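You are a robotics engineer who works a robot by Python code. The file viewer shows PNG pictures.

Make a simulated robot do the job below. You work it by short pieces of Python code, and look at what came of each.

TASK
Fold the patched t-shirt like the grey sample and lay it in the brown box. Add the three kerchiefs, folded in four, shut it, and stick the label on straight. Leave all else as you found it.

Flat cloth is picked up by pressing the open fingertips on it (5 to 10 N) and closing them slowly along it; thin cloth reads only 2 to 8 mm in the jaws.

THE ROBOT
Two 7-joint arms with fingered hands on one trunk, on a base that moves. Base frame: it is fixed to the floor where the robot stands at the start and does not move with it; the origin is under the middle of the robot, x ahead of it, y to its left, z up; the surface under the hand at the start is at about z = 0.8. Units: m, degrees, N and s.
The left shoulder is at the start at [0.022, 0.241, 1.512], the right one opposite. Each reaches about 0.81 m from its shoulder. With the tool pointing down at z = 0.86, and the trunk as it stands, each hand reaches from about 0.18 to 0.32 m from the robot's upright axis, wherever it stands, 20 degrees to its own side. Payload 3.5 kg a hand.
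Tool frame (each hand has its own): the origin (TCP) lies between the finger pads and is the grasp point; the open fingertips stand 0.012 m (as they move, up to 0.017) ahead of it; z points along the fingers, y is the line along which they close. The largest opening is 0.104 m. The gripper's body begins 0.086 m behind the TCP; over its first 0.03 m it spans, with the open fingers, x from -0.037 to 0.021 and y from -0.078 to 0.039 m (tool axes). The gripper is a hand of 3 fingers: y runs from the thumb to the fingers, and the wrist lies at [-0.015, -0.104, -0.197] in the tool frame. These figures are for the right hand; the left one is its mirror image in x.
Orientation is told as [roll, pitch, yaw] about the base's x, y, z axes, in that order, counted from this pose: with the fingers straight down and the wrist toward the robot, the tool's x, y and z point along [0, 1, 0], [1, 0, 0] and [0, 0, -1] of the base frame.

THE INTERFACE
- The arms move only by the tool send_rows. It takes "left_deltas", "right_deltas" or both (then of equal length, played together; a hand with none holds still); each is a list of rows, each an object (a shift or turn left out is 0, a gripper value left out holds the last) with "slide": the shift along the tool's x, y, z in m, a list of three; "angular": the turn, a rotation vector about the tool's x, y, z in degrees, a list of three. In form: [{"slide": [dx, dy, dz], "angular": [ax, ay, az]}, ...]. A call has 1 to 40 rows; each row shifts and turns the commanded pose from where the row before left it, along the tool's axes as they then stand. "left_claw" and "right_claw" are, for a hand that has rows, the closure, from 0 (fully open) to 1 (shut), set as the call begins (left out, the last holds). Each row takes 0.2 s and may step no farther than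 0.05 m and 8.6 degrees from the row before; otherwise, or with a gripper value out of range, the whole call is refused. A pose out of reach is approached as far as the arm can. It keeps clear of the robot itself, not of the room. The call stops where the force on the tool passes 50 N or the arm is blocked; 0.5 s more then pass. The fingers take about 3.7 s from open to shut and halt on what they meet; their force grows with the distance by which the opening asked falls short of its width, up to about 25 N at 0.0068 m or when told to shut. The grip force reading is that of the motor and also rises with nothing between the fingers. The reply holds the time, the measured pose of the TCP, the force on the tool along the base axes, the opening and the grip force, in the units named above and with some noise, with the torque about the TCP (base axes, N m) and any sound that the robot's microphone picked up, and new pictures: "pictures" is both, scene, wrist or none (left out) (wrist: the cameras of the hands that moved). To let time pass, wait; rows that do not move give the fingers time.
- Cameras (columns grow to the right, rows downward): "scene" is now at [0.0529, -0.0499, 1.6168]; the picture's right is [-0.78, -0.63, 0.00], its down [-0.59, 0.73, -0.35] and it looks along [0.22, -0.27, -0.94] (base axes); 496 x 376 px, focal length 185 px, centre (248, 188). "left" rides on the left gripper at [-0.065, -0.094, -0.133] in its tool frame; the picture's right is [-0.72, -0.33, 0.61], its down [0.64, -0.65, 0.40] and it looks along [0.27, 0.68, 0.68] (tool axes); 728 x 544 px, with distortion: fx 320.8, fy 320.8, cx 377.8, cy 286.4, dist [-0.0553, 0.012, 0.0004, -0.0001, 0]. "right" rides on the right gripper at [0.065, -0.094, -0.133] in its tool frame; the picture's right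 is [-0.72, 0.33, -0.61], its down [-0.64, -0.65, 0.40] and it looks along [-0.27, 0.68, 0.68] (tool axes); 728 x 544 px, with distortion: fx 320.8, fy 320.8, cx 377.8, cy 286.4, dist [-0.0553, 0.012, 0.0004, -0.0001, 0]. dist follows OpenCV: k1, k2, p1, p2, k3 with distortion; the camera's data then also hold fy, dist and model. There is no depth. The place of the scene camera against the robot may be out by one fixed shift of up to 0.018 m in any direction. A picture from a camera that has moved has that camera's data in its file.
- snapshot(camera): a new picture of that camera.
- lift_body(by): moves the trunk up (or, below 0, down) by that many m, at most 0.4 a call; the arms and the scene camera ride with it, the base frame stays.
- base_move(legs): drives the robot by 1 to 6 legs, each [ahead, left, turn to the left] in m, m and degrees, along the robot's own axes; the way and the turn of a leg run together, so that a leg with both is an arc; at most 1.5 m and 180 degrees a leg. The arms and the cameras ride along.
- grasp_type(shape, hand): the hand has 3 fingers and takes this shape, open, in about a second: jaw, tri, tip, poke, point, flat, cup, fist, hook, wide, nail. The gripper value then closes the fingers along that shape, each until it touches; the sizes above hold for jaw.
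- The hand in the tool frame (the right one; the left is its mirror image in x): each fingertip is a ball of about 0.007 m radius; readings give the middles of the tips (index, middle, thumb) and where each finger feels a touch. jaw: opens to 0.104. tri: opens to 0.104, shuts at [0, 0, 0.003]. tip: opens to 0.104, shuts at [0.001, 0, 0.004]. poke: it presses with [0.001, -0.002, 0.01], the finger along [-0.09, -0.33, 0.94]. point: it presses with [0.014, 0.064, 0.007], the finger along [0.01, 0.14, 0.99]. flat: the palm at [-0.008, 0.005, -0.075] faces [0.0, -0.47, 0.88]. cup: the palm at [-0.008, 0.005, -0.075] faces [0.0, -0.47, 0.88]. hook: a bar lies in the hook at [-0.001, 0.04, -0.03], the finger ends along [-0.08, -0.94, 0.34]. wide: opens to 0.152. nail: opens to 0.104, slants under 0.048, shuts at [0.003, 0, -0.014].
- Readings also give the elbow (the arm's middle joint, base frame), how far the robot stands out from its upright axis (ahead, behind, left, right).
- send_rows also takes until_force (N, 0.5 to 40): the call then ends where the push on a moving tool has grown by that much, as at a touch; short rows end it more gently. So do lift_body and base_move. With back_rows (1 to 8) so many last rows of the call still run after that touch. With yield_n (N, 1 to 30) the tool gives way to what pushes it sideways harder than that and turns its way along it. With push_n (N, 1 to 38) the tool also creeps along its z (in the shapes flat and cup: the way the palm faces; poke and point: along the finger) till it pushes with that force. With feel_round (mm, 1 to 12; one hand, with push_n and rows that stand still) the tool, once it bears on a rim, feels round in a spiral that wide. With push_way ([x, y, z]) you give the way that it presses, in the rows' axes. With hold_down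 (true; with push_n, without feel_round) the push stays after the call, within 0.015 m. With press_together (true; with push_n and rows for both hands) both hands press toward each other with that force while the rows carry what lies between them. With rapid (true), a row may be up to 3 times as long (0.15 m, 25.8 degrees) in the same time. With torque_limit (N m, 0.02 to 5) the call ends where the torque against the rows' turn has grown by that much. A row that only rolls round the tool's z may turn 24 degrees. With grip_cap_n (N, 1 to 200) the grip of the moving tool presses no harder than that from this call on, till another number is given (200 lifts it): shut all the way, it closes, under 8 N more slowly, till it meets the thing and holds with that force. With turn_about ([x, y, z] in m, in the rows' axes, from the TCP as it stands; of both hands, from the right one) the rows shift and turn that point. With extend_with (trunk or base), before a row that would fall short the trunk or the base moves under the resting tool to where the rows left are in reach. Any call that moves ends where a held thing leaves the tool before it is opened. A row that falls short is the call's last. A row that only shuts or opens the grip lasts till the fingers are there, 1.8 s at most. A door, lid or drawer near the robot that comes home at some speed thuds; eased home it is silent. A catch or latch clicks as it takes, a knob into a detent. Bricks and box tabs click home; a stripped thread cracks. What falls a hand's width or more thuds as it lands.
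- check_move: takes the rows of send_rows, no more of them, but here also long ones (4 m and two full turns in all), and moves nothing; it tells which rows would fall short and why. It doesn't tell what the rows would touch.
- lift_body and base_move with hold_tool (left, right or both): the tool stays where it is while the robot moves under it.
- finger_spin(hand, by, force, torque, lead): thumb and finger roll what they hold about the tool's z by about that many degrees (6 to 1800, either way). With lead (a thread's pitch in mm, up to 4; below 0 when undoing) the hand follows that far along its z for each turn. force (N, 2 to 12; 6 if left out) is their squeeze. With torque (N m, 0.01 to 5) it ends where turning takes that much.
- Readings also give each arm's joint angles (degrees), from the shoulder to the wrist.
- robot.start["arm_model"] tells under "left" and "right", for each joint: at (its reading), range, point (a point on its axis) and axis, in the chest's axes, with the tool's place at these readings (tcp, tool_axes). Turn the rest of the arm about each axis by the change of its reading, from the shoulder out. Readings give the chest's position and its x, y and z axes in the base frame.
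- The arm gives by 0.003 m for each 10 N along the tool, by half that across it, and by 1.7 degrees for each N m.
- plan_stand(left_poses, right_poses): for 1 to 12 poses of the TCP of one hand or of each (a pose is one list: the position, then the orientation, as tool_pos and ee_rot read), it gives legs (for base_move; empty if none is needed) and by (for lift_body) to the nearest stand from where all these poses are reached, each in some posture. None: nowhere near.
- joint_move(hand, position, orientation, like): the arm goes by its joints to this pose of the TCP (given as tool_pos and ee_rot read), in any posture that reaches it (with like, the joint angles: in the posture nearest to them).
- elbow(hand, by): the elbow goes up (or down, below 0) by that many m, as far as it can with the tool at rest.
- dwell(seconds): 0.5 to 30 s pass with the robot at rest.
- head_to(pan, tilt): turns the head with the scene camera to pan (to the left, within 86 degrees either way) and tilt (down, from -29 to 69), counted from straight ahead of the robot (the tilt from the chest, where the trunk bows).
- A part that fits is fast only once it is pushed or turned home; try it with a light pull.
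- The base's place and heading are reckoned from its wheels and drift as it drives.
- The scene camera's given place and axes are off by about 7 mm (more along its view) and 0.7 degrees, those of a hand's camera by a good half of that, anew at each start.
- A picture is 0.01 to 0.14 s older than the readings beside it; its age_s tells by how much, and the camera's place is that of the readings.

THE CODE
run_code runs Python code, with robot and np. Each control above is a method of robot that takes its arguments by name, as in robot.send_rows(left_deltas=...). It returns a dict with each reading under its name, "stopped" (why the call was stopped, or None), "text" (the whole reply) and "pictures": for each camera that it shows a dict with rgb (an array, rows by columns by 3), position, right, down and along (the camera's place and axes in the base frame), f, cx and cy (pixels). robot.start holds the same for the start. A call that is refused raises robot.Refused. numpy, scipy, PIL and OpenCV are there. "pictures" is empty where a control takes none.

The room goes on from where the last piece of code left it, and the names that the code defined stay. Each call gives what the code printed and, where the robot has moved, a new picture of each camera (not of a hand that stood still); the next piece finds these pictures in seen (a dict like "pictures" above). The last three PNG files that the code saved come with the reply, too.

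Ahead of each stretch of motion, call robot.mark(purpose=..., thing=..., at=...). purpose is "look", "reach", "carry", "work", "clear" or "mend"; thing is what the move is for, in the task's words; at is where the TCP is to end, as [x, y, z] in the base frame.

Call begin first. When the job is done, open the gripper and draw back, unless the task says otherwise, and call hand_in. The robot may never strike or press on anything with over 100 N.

Request:
begin()

```text
The code runs in /workdir/runs/start0.
clock: 0.0
left_tool_pos: [0.2801, -0.0433, 1.0223]
left_ee_rot: [0.0, 0.0, 0.0]
left_wrist_force: [0.0, 0.0, 0.0]
left_wrist_torque: [0.0, 0.0, 0.0]
left_width: 0.1036
left_finger_force: 0.1
left_shape: jaw
left_fingertips: [[-0.0054, 0.0582, 0.0031], [0.0119, 0.0593, 0.0043], [-0.0001, -0.059, 0.0021]]
left_joint angles: [3.7, 1.5, -63.8, 97.6, -29.5, -81.3, 64.6]
left_elbow: [0.053, 0.223, 1.211]
right_tool_pos: [0.2434, -0.3767, 0.9447]
right_ee_rot: [-0.1, 0.0, 0.0]
right_wrist_force: [0.0, 0.0, 0.0]
right_wrist_torque: [0.0, 0.0, 0.0]
right_width: 0.1036
right_finger_force: 0.1
right_shape: jaw
right_fingertips: [[0.0063, 0.0581, 0.0035], [-0.0112, 0.059, 0.0039], [0.0004, -0.0592, 0.002]]
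right_joint angles: [-34.2, 25.7, 6.1, 100.3, 27.8, -30.4, -1.8]
right_elbow: [-0.108, -0.374, 1.273]
trunk travel left (down, up): [-0.606, 0.148]
robot x, y, heading: [-0.0026, -0.0001, 0.3]
stands out: [0.36, 0.24, 0.3, 0.44]
chest position: [0.0018, -0.0, 1.5118]
chest axes: [[1.0, 0.0, -0.005], [0.0, 1.0, 0.0], [0.005, 0.0, 1.0]]
head pan, tilt: [-50.9, 69.4]
at 0 s; pictures: scene, right, left
```

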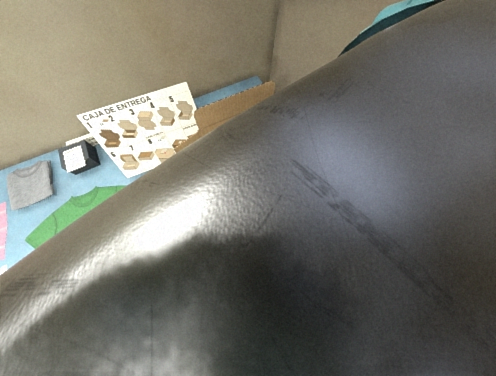

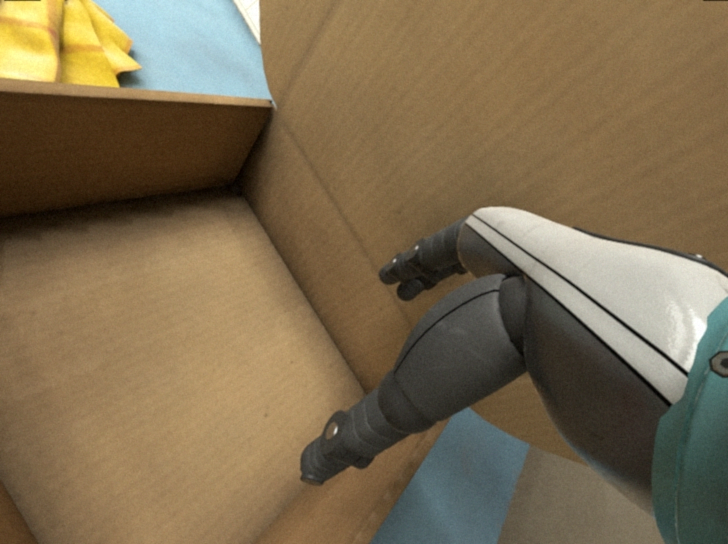

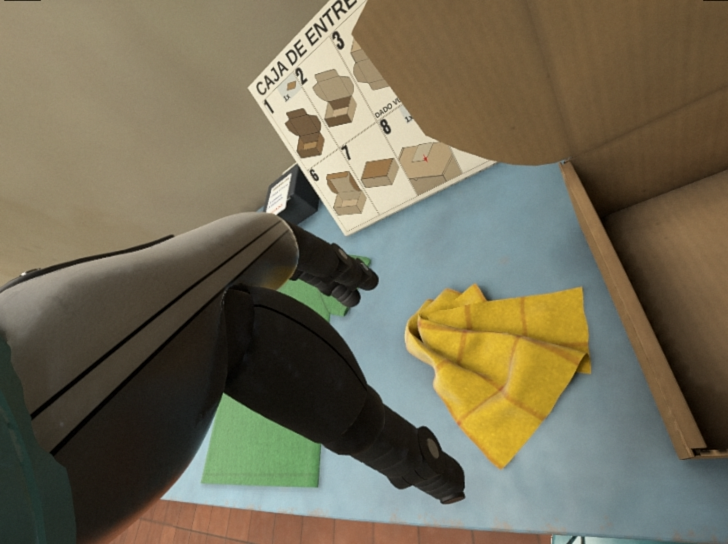

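```python
import json
print({k:(v if k not in('pictures','arm_model') else '...') for k,v in robot.start.items()})
print(robot.start['arm_model'])
for k,v in robot.start['pictures'].items(): print(k,{a:b for a,b in v.items() if a!='rgb'})
robot.mark(purpose="look", thing="the table", at=[0.2801,-0.0433,1.0223])
r=robot.head_to(pan=0,tilt=50)
print(r['text'])
```

```text
{'stopped': None, 'text': 'clock: 0.0\nleft_tool_pos: [0.2801, -0.0433, 1.0223]\nleft_ee_rot: [0.0, 0.0, 0.0]\nleft_wrist_force: [0.0, 0.0, 0.0]\nleft_wrist_torque: [0.0, 0.0, 0.0]\nleft_width: 0.1036\nleft_finger_force: 0.1\nleft_shape: jaw\nleft_fingertips: [[-0.0054, 0.0582, 0.0031], [0.0119, 0.0593, 0.0043], [-0.0001, -0.059, 0.0021]]\nleft_joint angles: [3.7, 1.5, -63.8, 97.6, -29.5, -81.3, 64.6]\nleft_elbow: [0.053, 0.223, 1.211]\nright_tool_pos: [0.2434, -0.3767, 0.9447]\nright_ee_rot: [-0.1, 0.0, 0.0]\nright_wrist_force: [0.0, 0.0, 0.0]\nright_wrist_torque: [0.0, 0.0, 0.0]\nright_width: 0.1036\nright_finger_force: 0.1\nright_shape: jaw\nright_fingertips: [[0.0063, 0.0581, 0.0035], [-0.0112, 0.059, 0.0039], [0.0004, -0.0592, 0.002]]\nright_joint angles: [-34.2, 25.7, 6.1, 100.3, 27.8, -30.4, -1.8]\nright_elbow: [-0.108, -0.374, 1.273]\ntrunk travel left (down, up): [-0.606, 0.148]\nrobot x, y, heading: [-0.0026, -0.0001, 0.3]\nstands out: [0.36, 0.24, 0.3, 0.44]\nchest position: [0.0018, -0.0, 1.5118]\nchest axes: [[1.0, 0.0, -0.005], [0.0, 1.0, 0.0], [0.005, 0.0, 1.0]]\nhead pan, tilt: [-50.9, 69.4]', 'clock': 0.0, 'left_tool_pos': [0.2801, -0.0433, 1.0223], 'left_ee_rot': [0.0, 0.0, 0.0], 'left_wrist_force': [0.0, 0.0, 0.0], 'left_wrist_torque': [0.0, 0.0, 0.0], 'left_width': 0.1036, 'left_finger_force': 0.1, 'left_shape': 'jaw', 'left_fingertips': [[-0.0054, 0.0582, 0.0031], [0.0119, 0.0593, 0.0043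], [-0.0001, -0.059, 0.0021]], 'left_joint angles': [3.7, 1.5, -63.8, 97.6, -29.5, -81.3, 64.6], 'left_elbow': [0.053, 0.223, 1.211], 'right_tool_pos': [0.2434, -0.3767, 0.9447], 'right_ee_rot': [-0.1, 0.0, 0.0], 'right_wrist_force': [0.0, 0.0, 0.0], 'right_wrist_torque': [0.0, 0.0, 0.0], 'right_width': 0.1036, 'right_finger_force': 0.1, 'right_shape': 'jaw', 'right_fingertips': [[0.0063, 0.0581, 0.0035], [-0.0112, 0.059, 0.0039], [0.0004, -0.0592, 0.002]], 'right_joint angles': [-34.2, 25.7, 6.1, 100.3, 27.8, -30.4, -1.8], 'right_elbow': [-0.108, -0.374, 1.273], 'trunk travel left (down, up)': [-0.606, 0.148], 'robot x, y, heading': [-0.0026, -0.0001, 0.3], 'stands out': [0.36, 0.24, 0.3, 0.44], 'chest position': [0.0018, -0.0, 1.5118], 'chest axes': [[1.0, 0.0, -0.005], [0.0, 1.0, 0.0], [0.005, 0.0, 1.0]], 'head pan, tilt': [-50.9, 69.4], 'pictures': '...', 'arm_model': '...'}
{'left': {'at': [3.73, 1.54, -63.82, 97.56, -29.46, -81.29, 64.58], 'range': [[-66.0, 170.0], [-23.0, 147.0], [-147.0, 147.0], [2.0, 144.0], [-164.0, 164.0], [-115.0, 115.0], [-172.0, 172.0]], 'point': [[0.02, 0.1735, 0.0], [0.02, 0.2405, 0.0], [0.0259, 0.2429, -0.0903], [0.0523, 0.2228, -0.3007], [0.0941, 0.1407, -0.317], [0.1754, -0.0284, -0.2913], [0.2087, -0.0283, -0.3351]], 'axis': [[0.0, -1.0, 0.0], [0.9979, 0.0, 0.0651], [-0.065, -0.0268, 0.9975], [-0.8947, -0.4411, -0.0702], [-0.4295, 0.8928, -0.1359], [-0.7187, -0.429, -0.5471], [-0.6055, -0.0005, 0.7958]], 'slides': [False, False, False, False, False, False, False], 'tcp': [0.2808, -0.0433, -0.4881], 'tool_axes': [[-0.0001, 1.0, 0.0006], [1.0, 0.0001, 0.0046], [0.0046, 0.0006, -1.0]]}, 'right': {'at': [-34.23, 25.71, 6.1, 100.29, 27.84, -30.39, -1.81], 'range': [[-66.0, 170.0], [-23.0, 147.0], [-147.0, 147.0], [2.0, 144.0], [-164.0, 164.0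], [-115.0, 115.0], [-172.0, 172.0]], 'point': [[0.02, -0.1735, 0.0], [0.02, -0.2405, 0.0], [-0.0259, -0.2798, -0.0674], [-0.1085, -0.3741, -0.2396], [-0.0361, -0.3883, -0.2972], [0.139, -0.3915, -0.3691], [0.1723, -0.3916, -0.4129]], 'axis': [[0.0, -1.0, 0.0], [-0.8267, 0.0, 0.5626], [-0.5069, -0.4337, -0.7449], [0.1548, -0.8959, 0.4164], [0.9249, -0.0168, -0.3799], [-0.0254, -0.9995, -0.0177], [0.6059, -0.0013, -0.7956]], 'slides': [False, False, False, False, False, False, False], 'tcp': [0.2444, -0.3767, -0.5659], 'tool_axes': [[0.0003, 1.0, -0.0014], [1.0, -0.0002, 0.0051], [0.0051, -0.0014, -1.0]]}}
scene {'position': array([ 0.0529, -0.0499,  1.6168]), 'right': array([-0.7762, -0.6305,  0.    ]), 'down': array([-0.5901,  0.7264, -0.3523]), 'along': array([ 0.2222, -0.2735, -0.9359]), 'f': 184.8, 'cx': 248.0, 'cy': 188.0, 'age_s': 0.017}
right {'position': array([ 0.1494, -0.3104,  1.0771]), 'right': array([ 0.3257, -0.7186,  0.6144]), 'down': array([-0.653 , -0.6409, -0.4035]), 'along': array([ 0.6838, -0.2697, -0.678 ]), 'f': 320.8, 'cx': 377.8, 'cy': 286.4, 'fy': 320.8, 'dist': array([-0.0553,  0.012 ,  0.0004, -0.0001,  0.    ]), 'model': 'radial', 'age_s': 0.028}
left {'position': array([ 0.1855, -0.1092,  1.1545]), 'right': array([-0.3264, -0.7187, -0.614 ]), 'down': array([-0.6527,  0.6412, -0.4036]), 'along': array([ 0.6837,  0.269 , -0.6784]), 'f': 320.8, 'cx': 377.8, 'cy': 286.4, 'fy': 320.8, 'dist': array([-0.0553,  0.012 ,  0.0004, -0.0001,  0.    ]), 'model': 'radial', 'age_s': 0.045}
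clock: 1.6
left_tool_pos: [0.2801, -0.0433, 1.0223]
left_ee_rot: [0.0, 0.0, 0.0]
left_wrist_force: [0.0, 0.1, -0.1]
left_wrist_torque: [-0.01, -0.01, 0.0]
left_width: 0.1036
left_finger_force: 0.0
left_shape: jaw
left_fingertips: [[-0.0054, 0.0582, 0.0031], [0.0119, 0.0593, 0.0043], [-0.0001, -0.059, 0.0021]]
left_joint angles: [3.7, 1.5, -63.8, 97.6, -29.5, -81.3, 64.6]
left_elbow: [0.053, 0.223, 1.211]
right_tool_pos: [0.2434, -0.3767, 0.9447]
right_ee_rot: [-0.1, 0.0, 0.0]
right_wrist_force: [-0.2, 0.2, 0.1]
right_wrist_torque: [-0.02, -0.02, -0.01]
right_width: 0.1036
right_finger_force: 0.0
right_shape: jaw
right_fingertips: [[0.0063, 0.0581, 0.0035], [-0.0112, 0.059, 0.0039], [0.0004, -0.0592, 0.002]]
right_joint angles: [-34.2, 25.7, 6.1, 100.3, 27.8, -30.4, -1.8]
right_elbow: [-0.108, -0.374, 1.273]
trunk travel left (down, up): [-0.606, 0.148]
robot x, y, heading: [-0.0026, -0.0001, 0.3]
stands out: [0.36, 0.24, 0.3, 0.44]
chest position: [0.0018, -0.0, 1.5118]
chest axes: [[1.0, 0.0, -0.005], [0.0, 1.0, 0.0], [0.005, 0.0, 1.0]]
head pan, tilt: [0.1, 50.1]
at 2 s; pictures: scene
```

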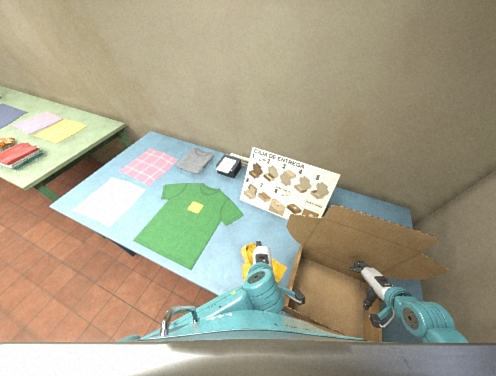

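```python
from PIL import Image
import cv2
def save(img,name,crop=None,s=1):
    if isinstance(img,dict): img=img['rgb']
    if crop is not None:
        x0,y0,x1,y1=crop; img=img[y0:y1,x0:x1]
    im=Image.fromarray(np.ascontiguousarray(img))
    if s!=1: im=im.resize((int(im.width*s),int(im.height*s)),Image.LANCZOS)
    im.save(name)
P0=seen['scene']
print({a:b for a,b in P0.items() if a!='rgb'})
save(P0,'a.png',(40,110,460,350),3.5)
save(robot.start['pictures']['left'],'b.png',(230,0,510,260),4.5)
import os; print(os.getcwd(), os.listdir('.'))
```

```text
{'position': array([1.0600e-01, 1.0000e-04, 1.6436e+00]), 'right': array([ 0.001, -1.   ,  0.   ]), 'down': array([-0.7672, -0.0008, -0.6414]), 'along': array([ 6.414e-01,  6.000e-04, -7.672e-01]), 'f': 184.8, 'cx': 248.0, 'cy': 188.0, 'age_s': 0.041}
/workdir/runs/start0 ['now.json', '.link', '.new', 'a.png', '.mark', '.shown', 'printed.txt', 'pics', 'b.png']
at 2 s; pictures: a.png, b.png
```

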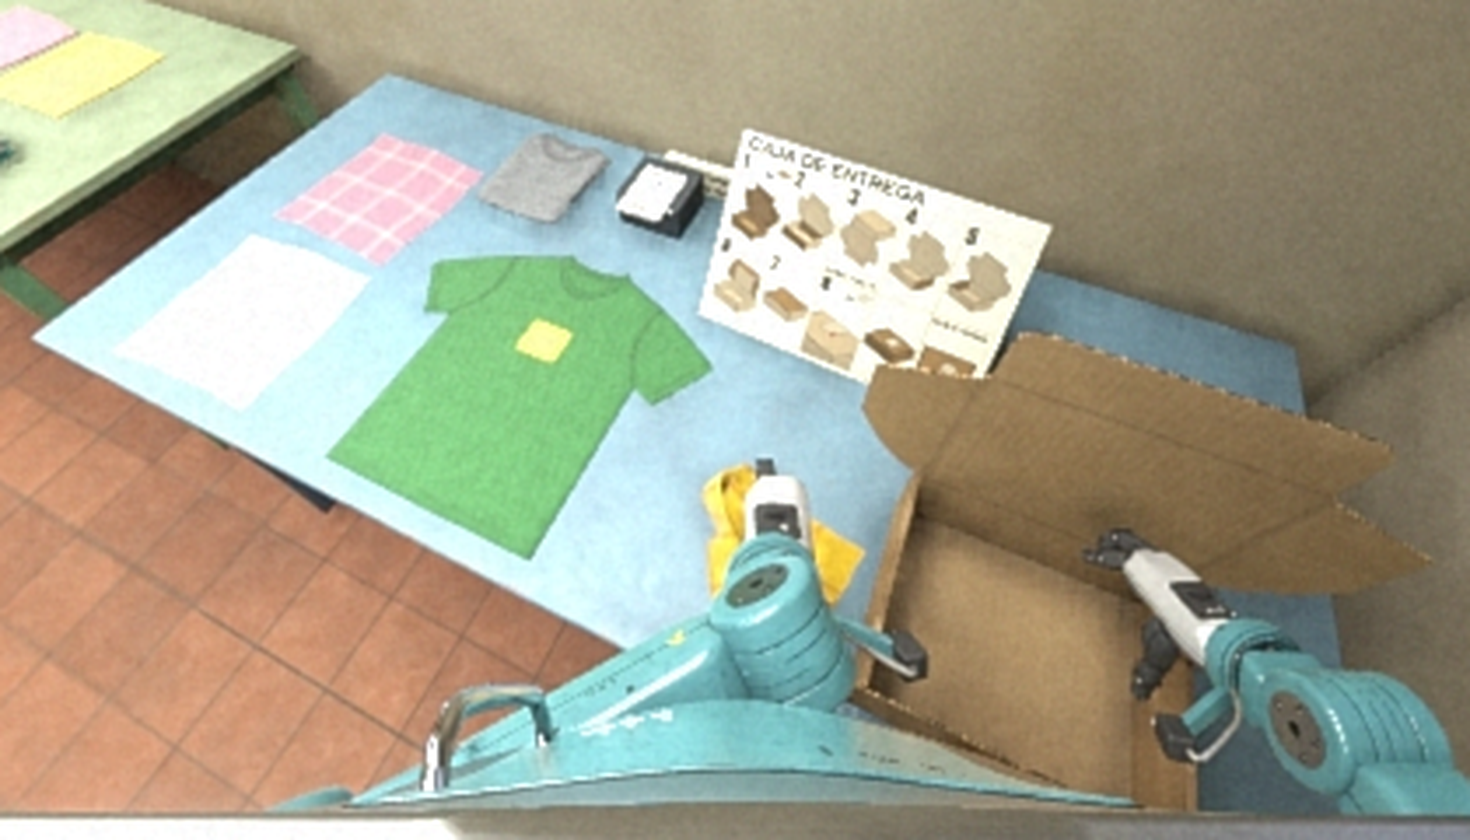

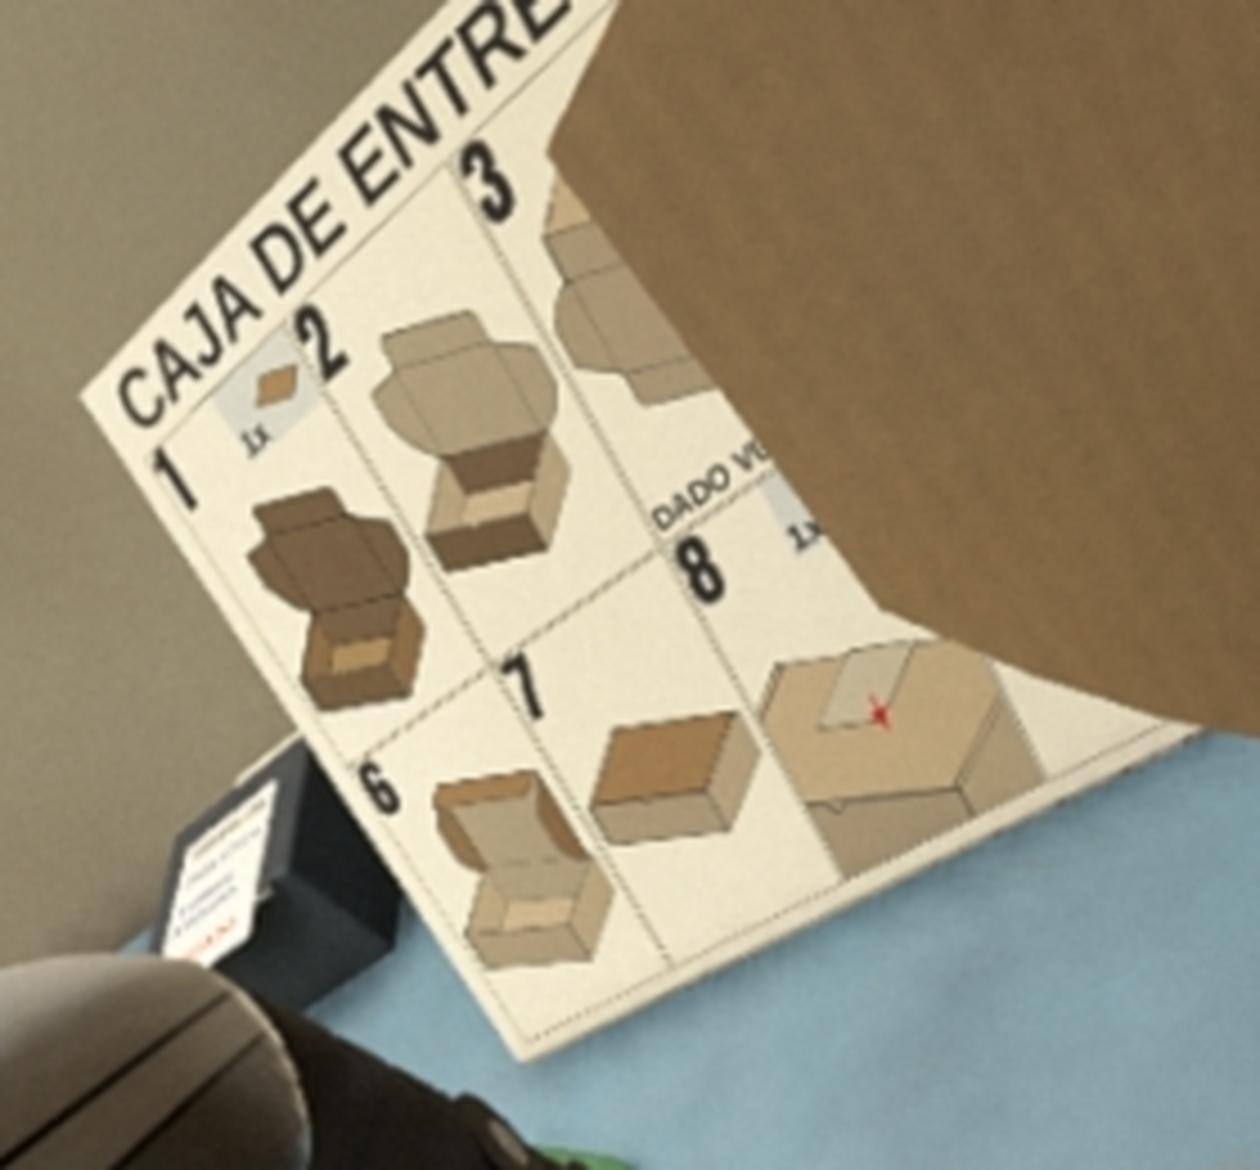

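```python
from scipy.spatial.transform import Rotation as Rot
from PIL import ImageDraw
np.set_printoptions(precision=4,suppress=True,linewidth=150)
def camR(P): return np.array([P['right'],P['down'],P['along']])
def proj(P,X):
    X=np.atleast_2d(np.array(X,float)); c=(X-P['position'])@camR(P).T
    x=c[:,0]/c[:,2]; y=c[:,1]/c[:,2]
    if 'dist' in P:
        k1,k2,p1,p2,k3=P['dist']; r2=x*x+y*y
        k=1+k1*r2+k2*r2*r2+k3*r2**3
        x,y=x*k+2*p1*x*y+p2*(r2+2*x*x), y*k+p1*(r2+2*y*y)+2*p2*x*y
    u=np.stack([P['f']*x+P['cx'],P.get('fy',P['f'])*y+P['cy']],1)
    u[c[:,2]<=0.01]=-1e4
    return u
def ray(P,uv):
    uv=np.atleast_2d(np.array(uv,float))
    if 'dist' in P:
        K=np.array([[P['f'],0,P['cx']],[0,P['fy'],P['cy']],[0,0,1]])
        n=cv2.undistortPointsIter(uv.reshape(-1,1,2),K,np.array(P['dist']),None,None,(cv2.TERM_CRITERIA_COUNT|cv2.TERM_CRITERIA_EPS,50,1e-9)).reshape(-1,2)
    else: n=(uv-[P['cx'],P['cy']])/P['f']
    d=np.c_[n,np.ones(len(n))]@camR(P)
    return d/np.linalg.norm(d,axis=1,keepdims=True)
def bp(P,uv,z):
    d=ray(P,uv); t=(z-P['position'][2])/d[:,2]
    return P['position']+d*t[:,None]
def tri(*obs):
    A=np.zeros((3,3));b=np.zeros(3)
    for P,uv in obs:
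        d=ray(P,uv)[0];M=np.eye(3)-np.outer(d,d);A+=M;b+=M@P['position']
    X=np.linalg.solve(A,b)
    return X,[np.round(proj(P,X)[0]-uv,1) for P,uv in obs]
def rect(P,name,x0,x1,y0,y1,z,res=0.001,grid=0.05,ang=0,org=(0,0),pts=None):
    # top view, up = +x, left = +y (of frame turned by ang about org)
    xs=np.arange(x1,x0,-res); ys=np.arange(y1,y0,-res)
    XX,YY=np.meshgrid(xs,ys,indexing='ij')
    c,s=np.cos(np.radians(ang)),np.sin(np.radians(ang))
    W=np.stack([org[0]+c*XX.ravel()-s*YY.ravel(),org[1]+s*XX.ravel()+c*YY.ravel(),np.full(XX.size,z)],1)
    u=proj(P,W).astype(np.float32).reshape(len(xs),len(ys),2)
    img=cv2.remap(P['rgb'],u[...,0],u[...,1],cv2.INTER_CUBIC)
    if name is None: return img
    im=Image.fromarray(img); d=ImageDraw.Draw(im,'RGBA')
    if grid:
        for x in np.arange(np.ceil(x0/grid)*grid,x1,grid):
            r=(x1-x)/res; d.line([(0,r),(im.width,r)],fill=(255,0,0,60)); d.text((2,r),'%.2f'%x,fill=(255,0,0,255))
        for y in np.arange(np.ceil(y0/grid)*grid,y1,grid):
            r=(y1-y)/res; d.line([(r,0),(r,im.height)],fill=(255,0,0,60)); d.text((r+1,2),'%.2f'%y,fill=(255,0,0,255))
    if pts is not None:
        for p in pts:
            cx,cy=(y1-p[1])/res,(x1-p[0])/res; d.ellipse([cx-3,cy-3,cx+3,cy+3],outline=(0,0,255,255))
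    im.save(name); return img
def avgsnap(cam,n=6):
    Ps=[robot.snapshot(camera=cam)['pictures'][cam] for i in range(n)]
    P=dict(Ps[-1]); P['rgb']=np.mean([p['rgb'].astype(float) for p in Ps],0).round().astype(np.uint8)
    return P
P0=avgsnap('scene',8)
L0=robot.start['pictures']['left']; R0=robot.start['pictures']['right']
rect(P0,'a.png',-0.1,1.1,-0.8,1.1,0.8,res=0.0013,grid=0.1)
rect(L0,'b.png',0.1,0.9,-0.5,0.6,0.8,res=0.001,grid=0.1)
save(P0,'c.png',(220,135,360,230),10)
print(robot.dwell.__doc__ if hasattr(robot.dwell,'__doc__') else '')
```

```text
None
at 2 s; pictures: a.png, b.png, c.png
```

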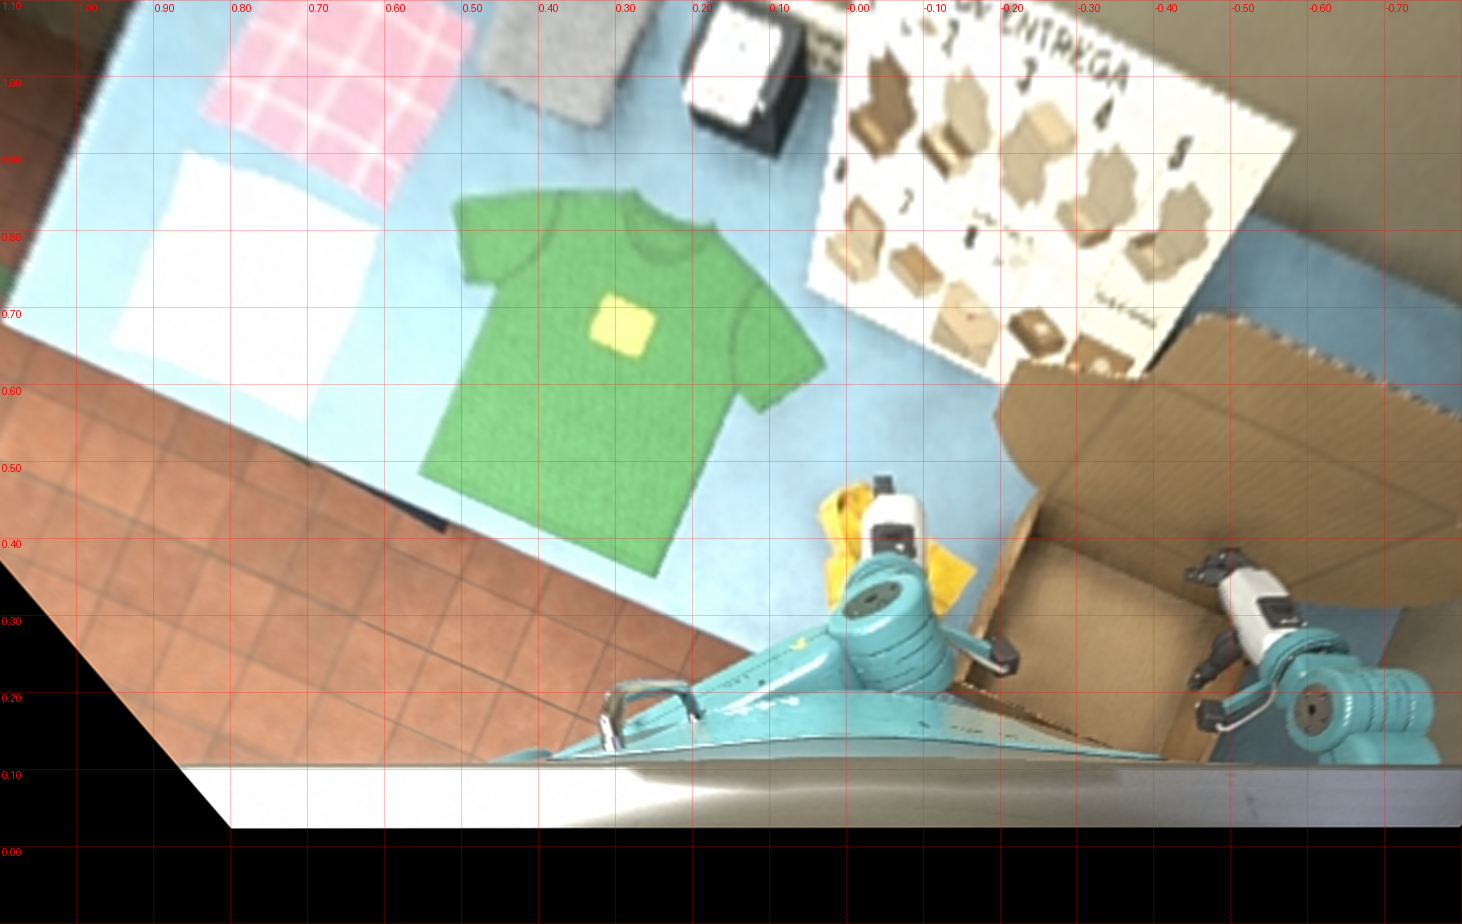

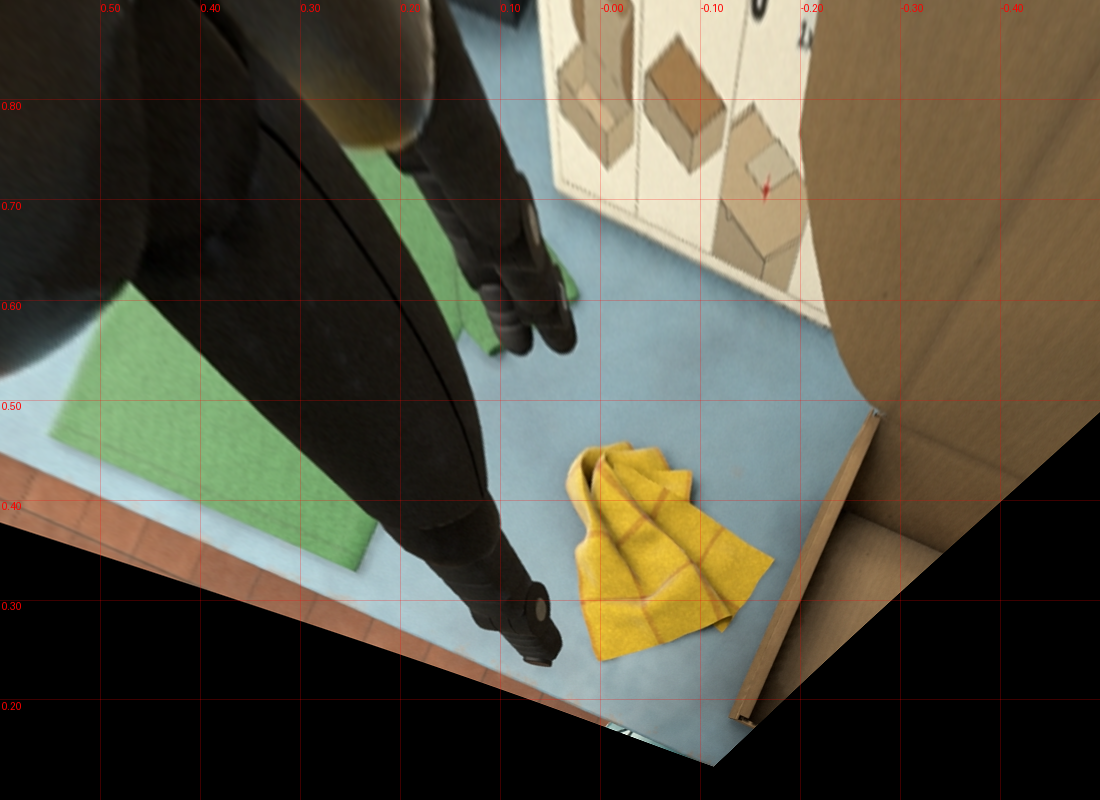

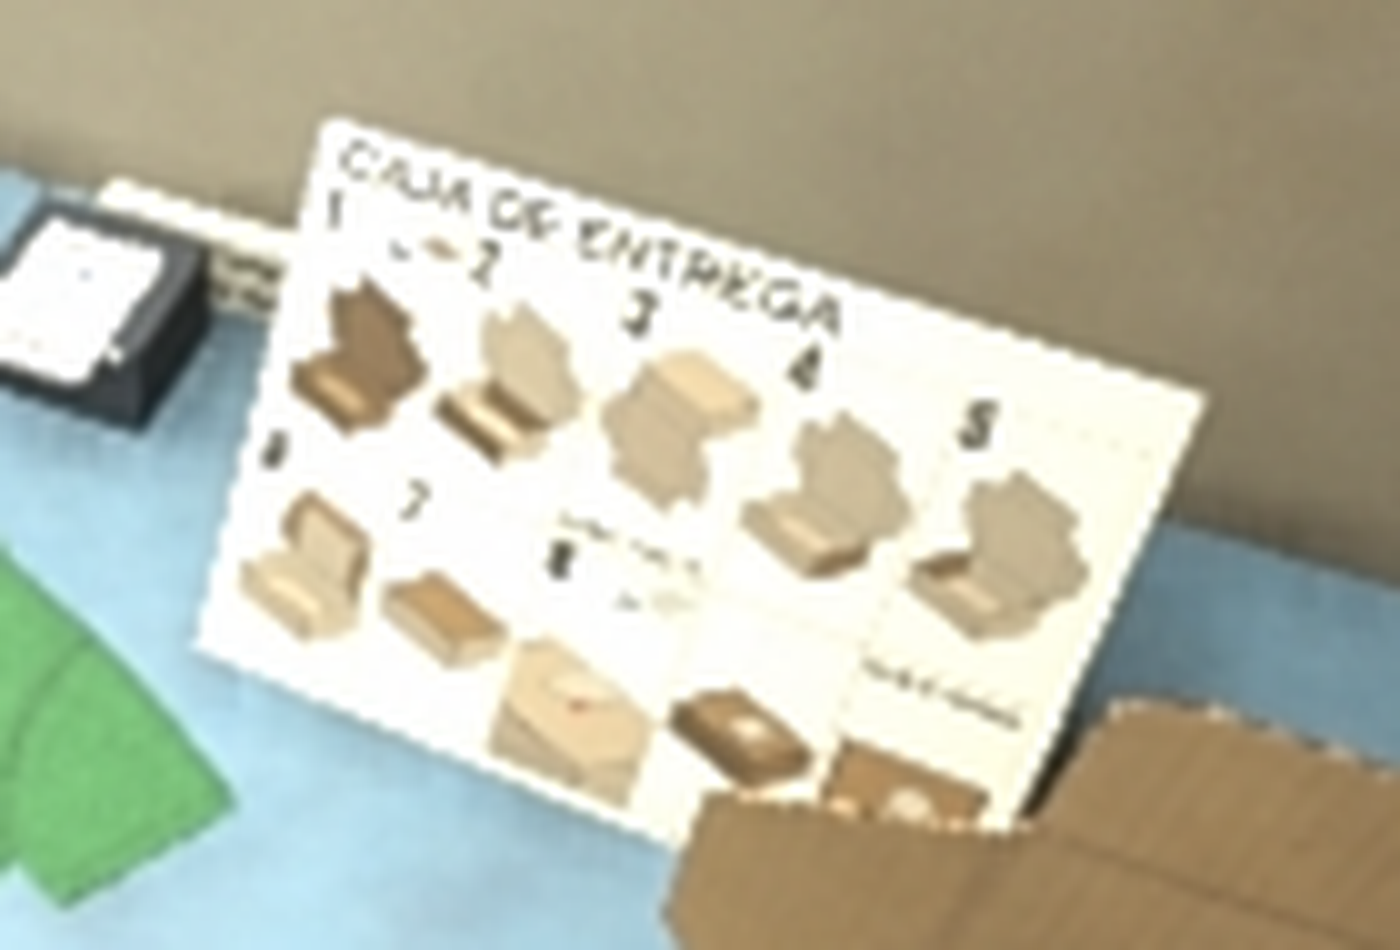

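```python
robot.mark(purpose="look", thing="the grey sample and the kerchiefs", at=[0.2801,-0.0433,1.0223])
r=robot.head_to(pan=40,tilt=38)
P1=avgsnap('scene',8)
save(P1,'a.png',None,3)
rect(P1,'b.png',0.3,1.5,-0.1,1.2,0.8,res=0.001,grid=0.1)
```

```text
at 3 s; pictures: scene, a.png, b.png
```

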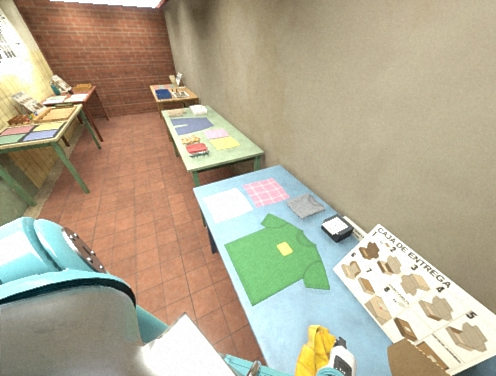

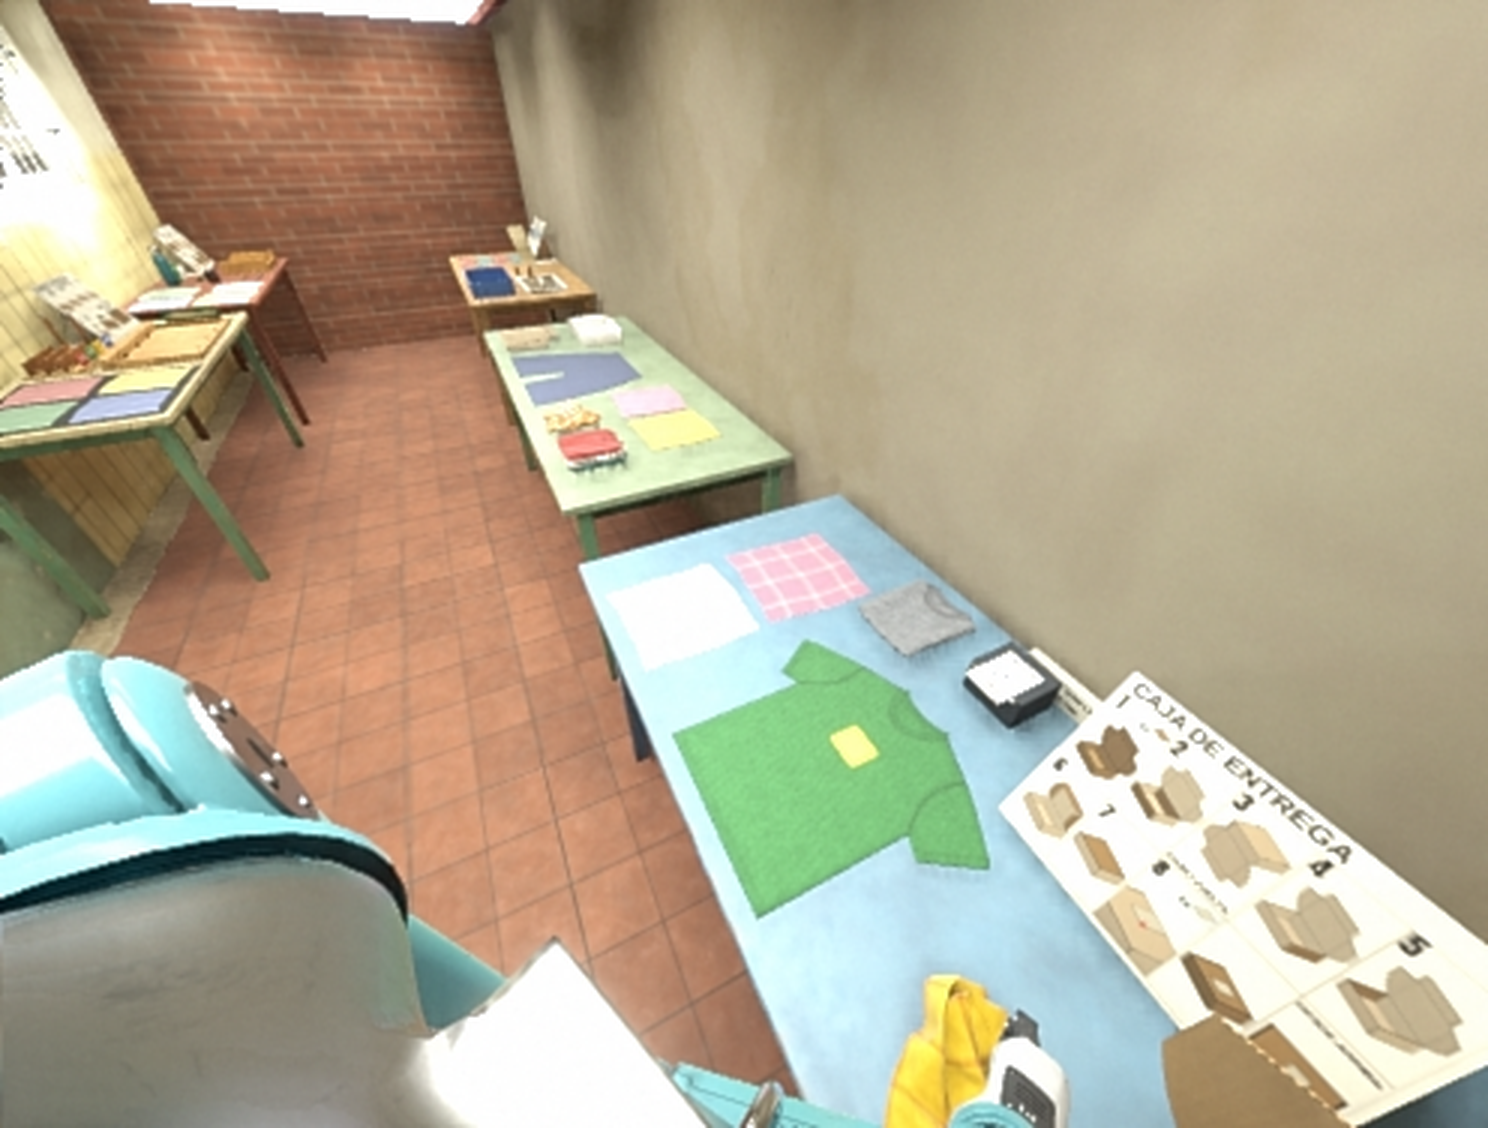

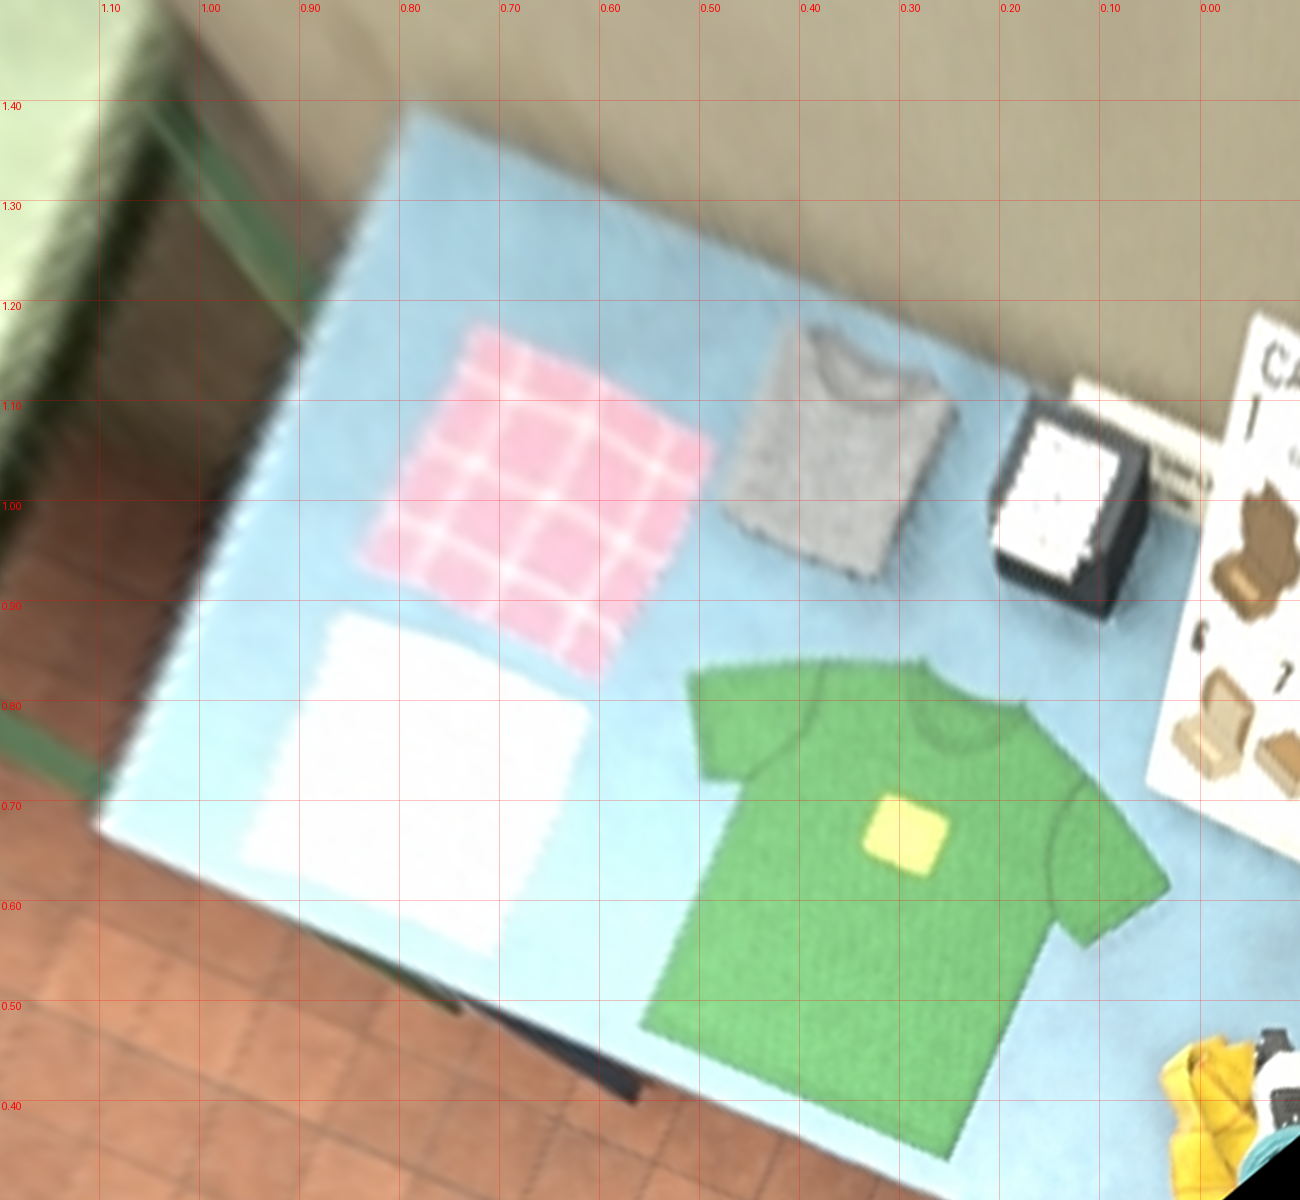

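```python
L0=avgsnap('left',4); R0=avgsnap('right',4)
save(L0,'a.png',(480,120,728,480),4)
save(R0,'b.png',(0,0,330,260),4)
save(P0,'c.png',(230,190,460,350),6)
```

```text
at 3 s; pictures: a.png, b.png, c.png
```

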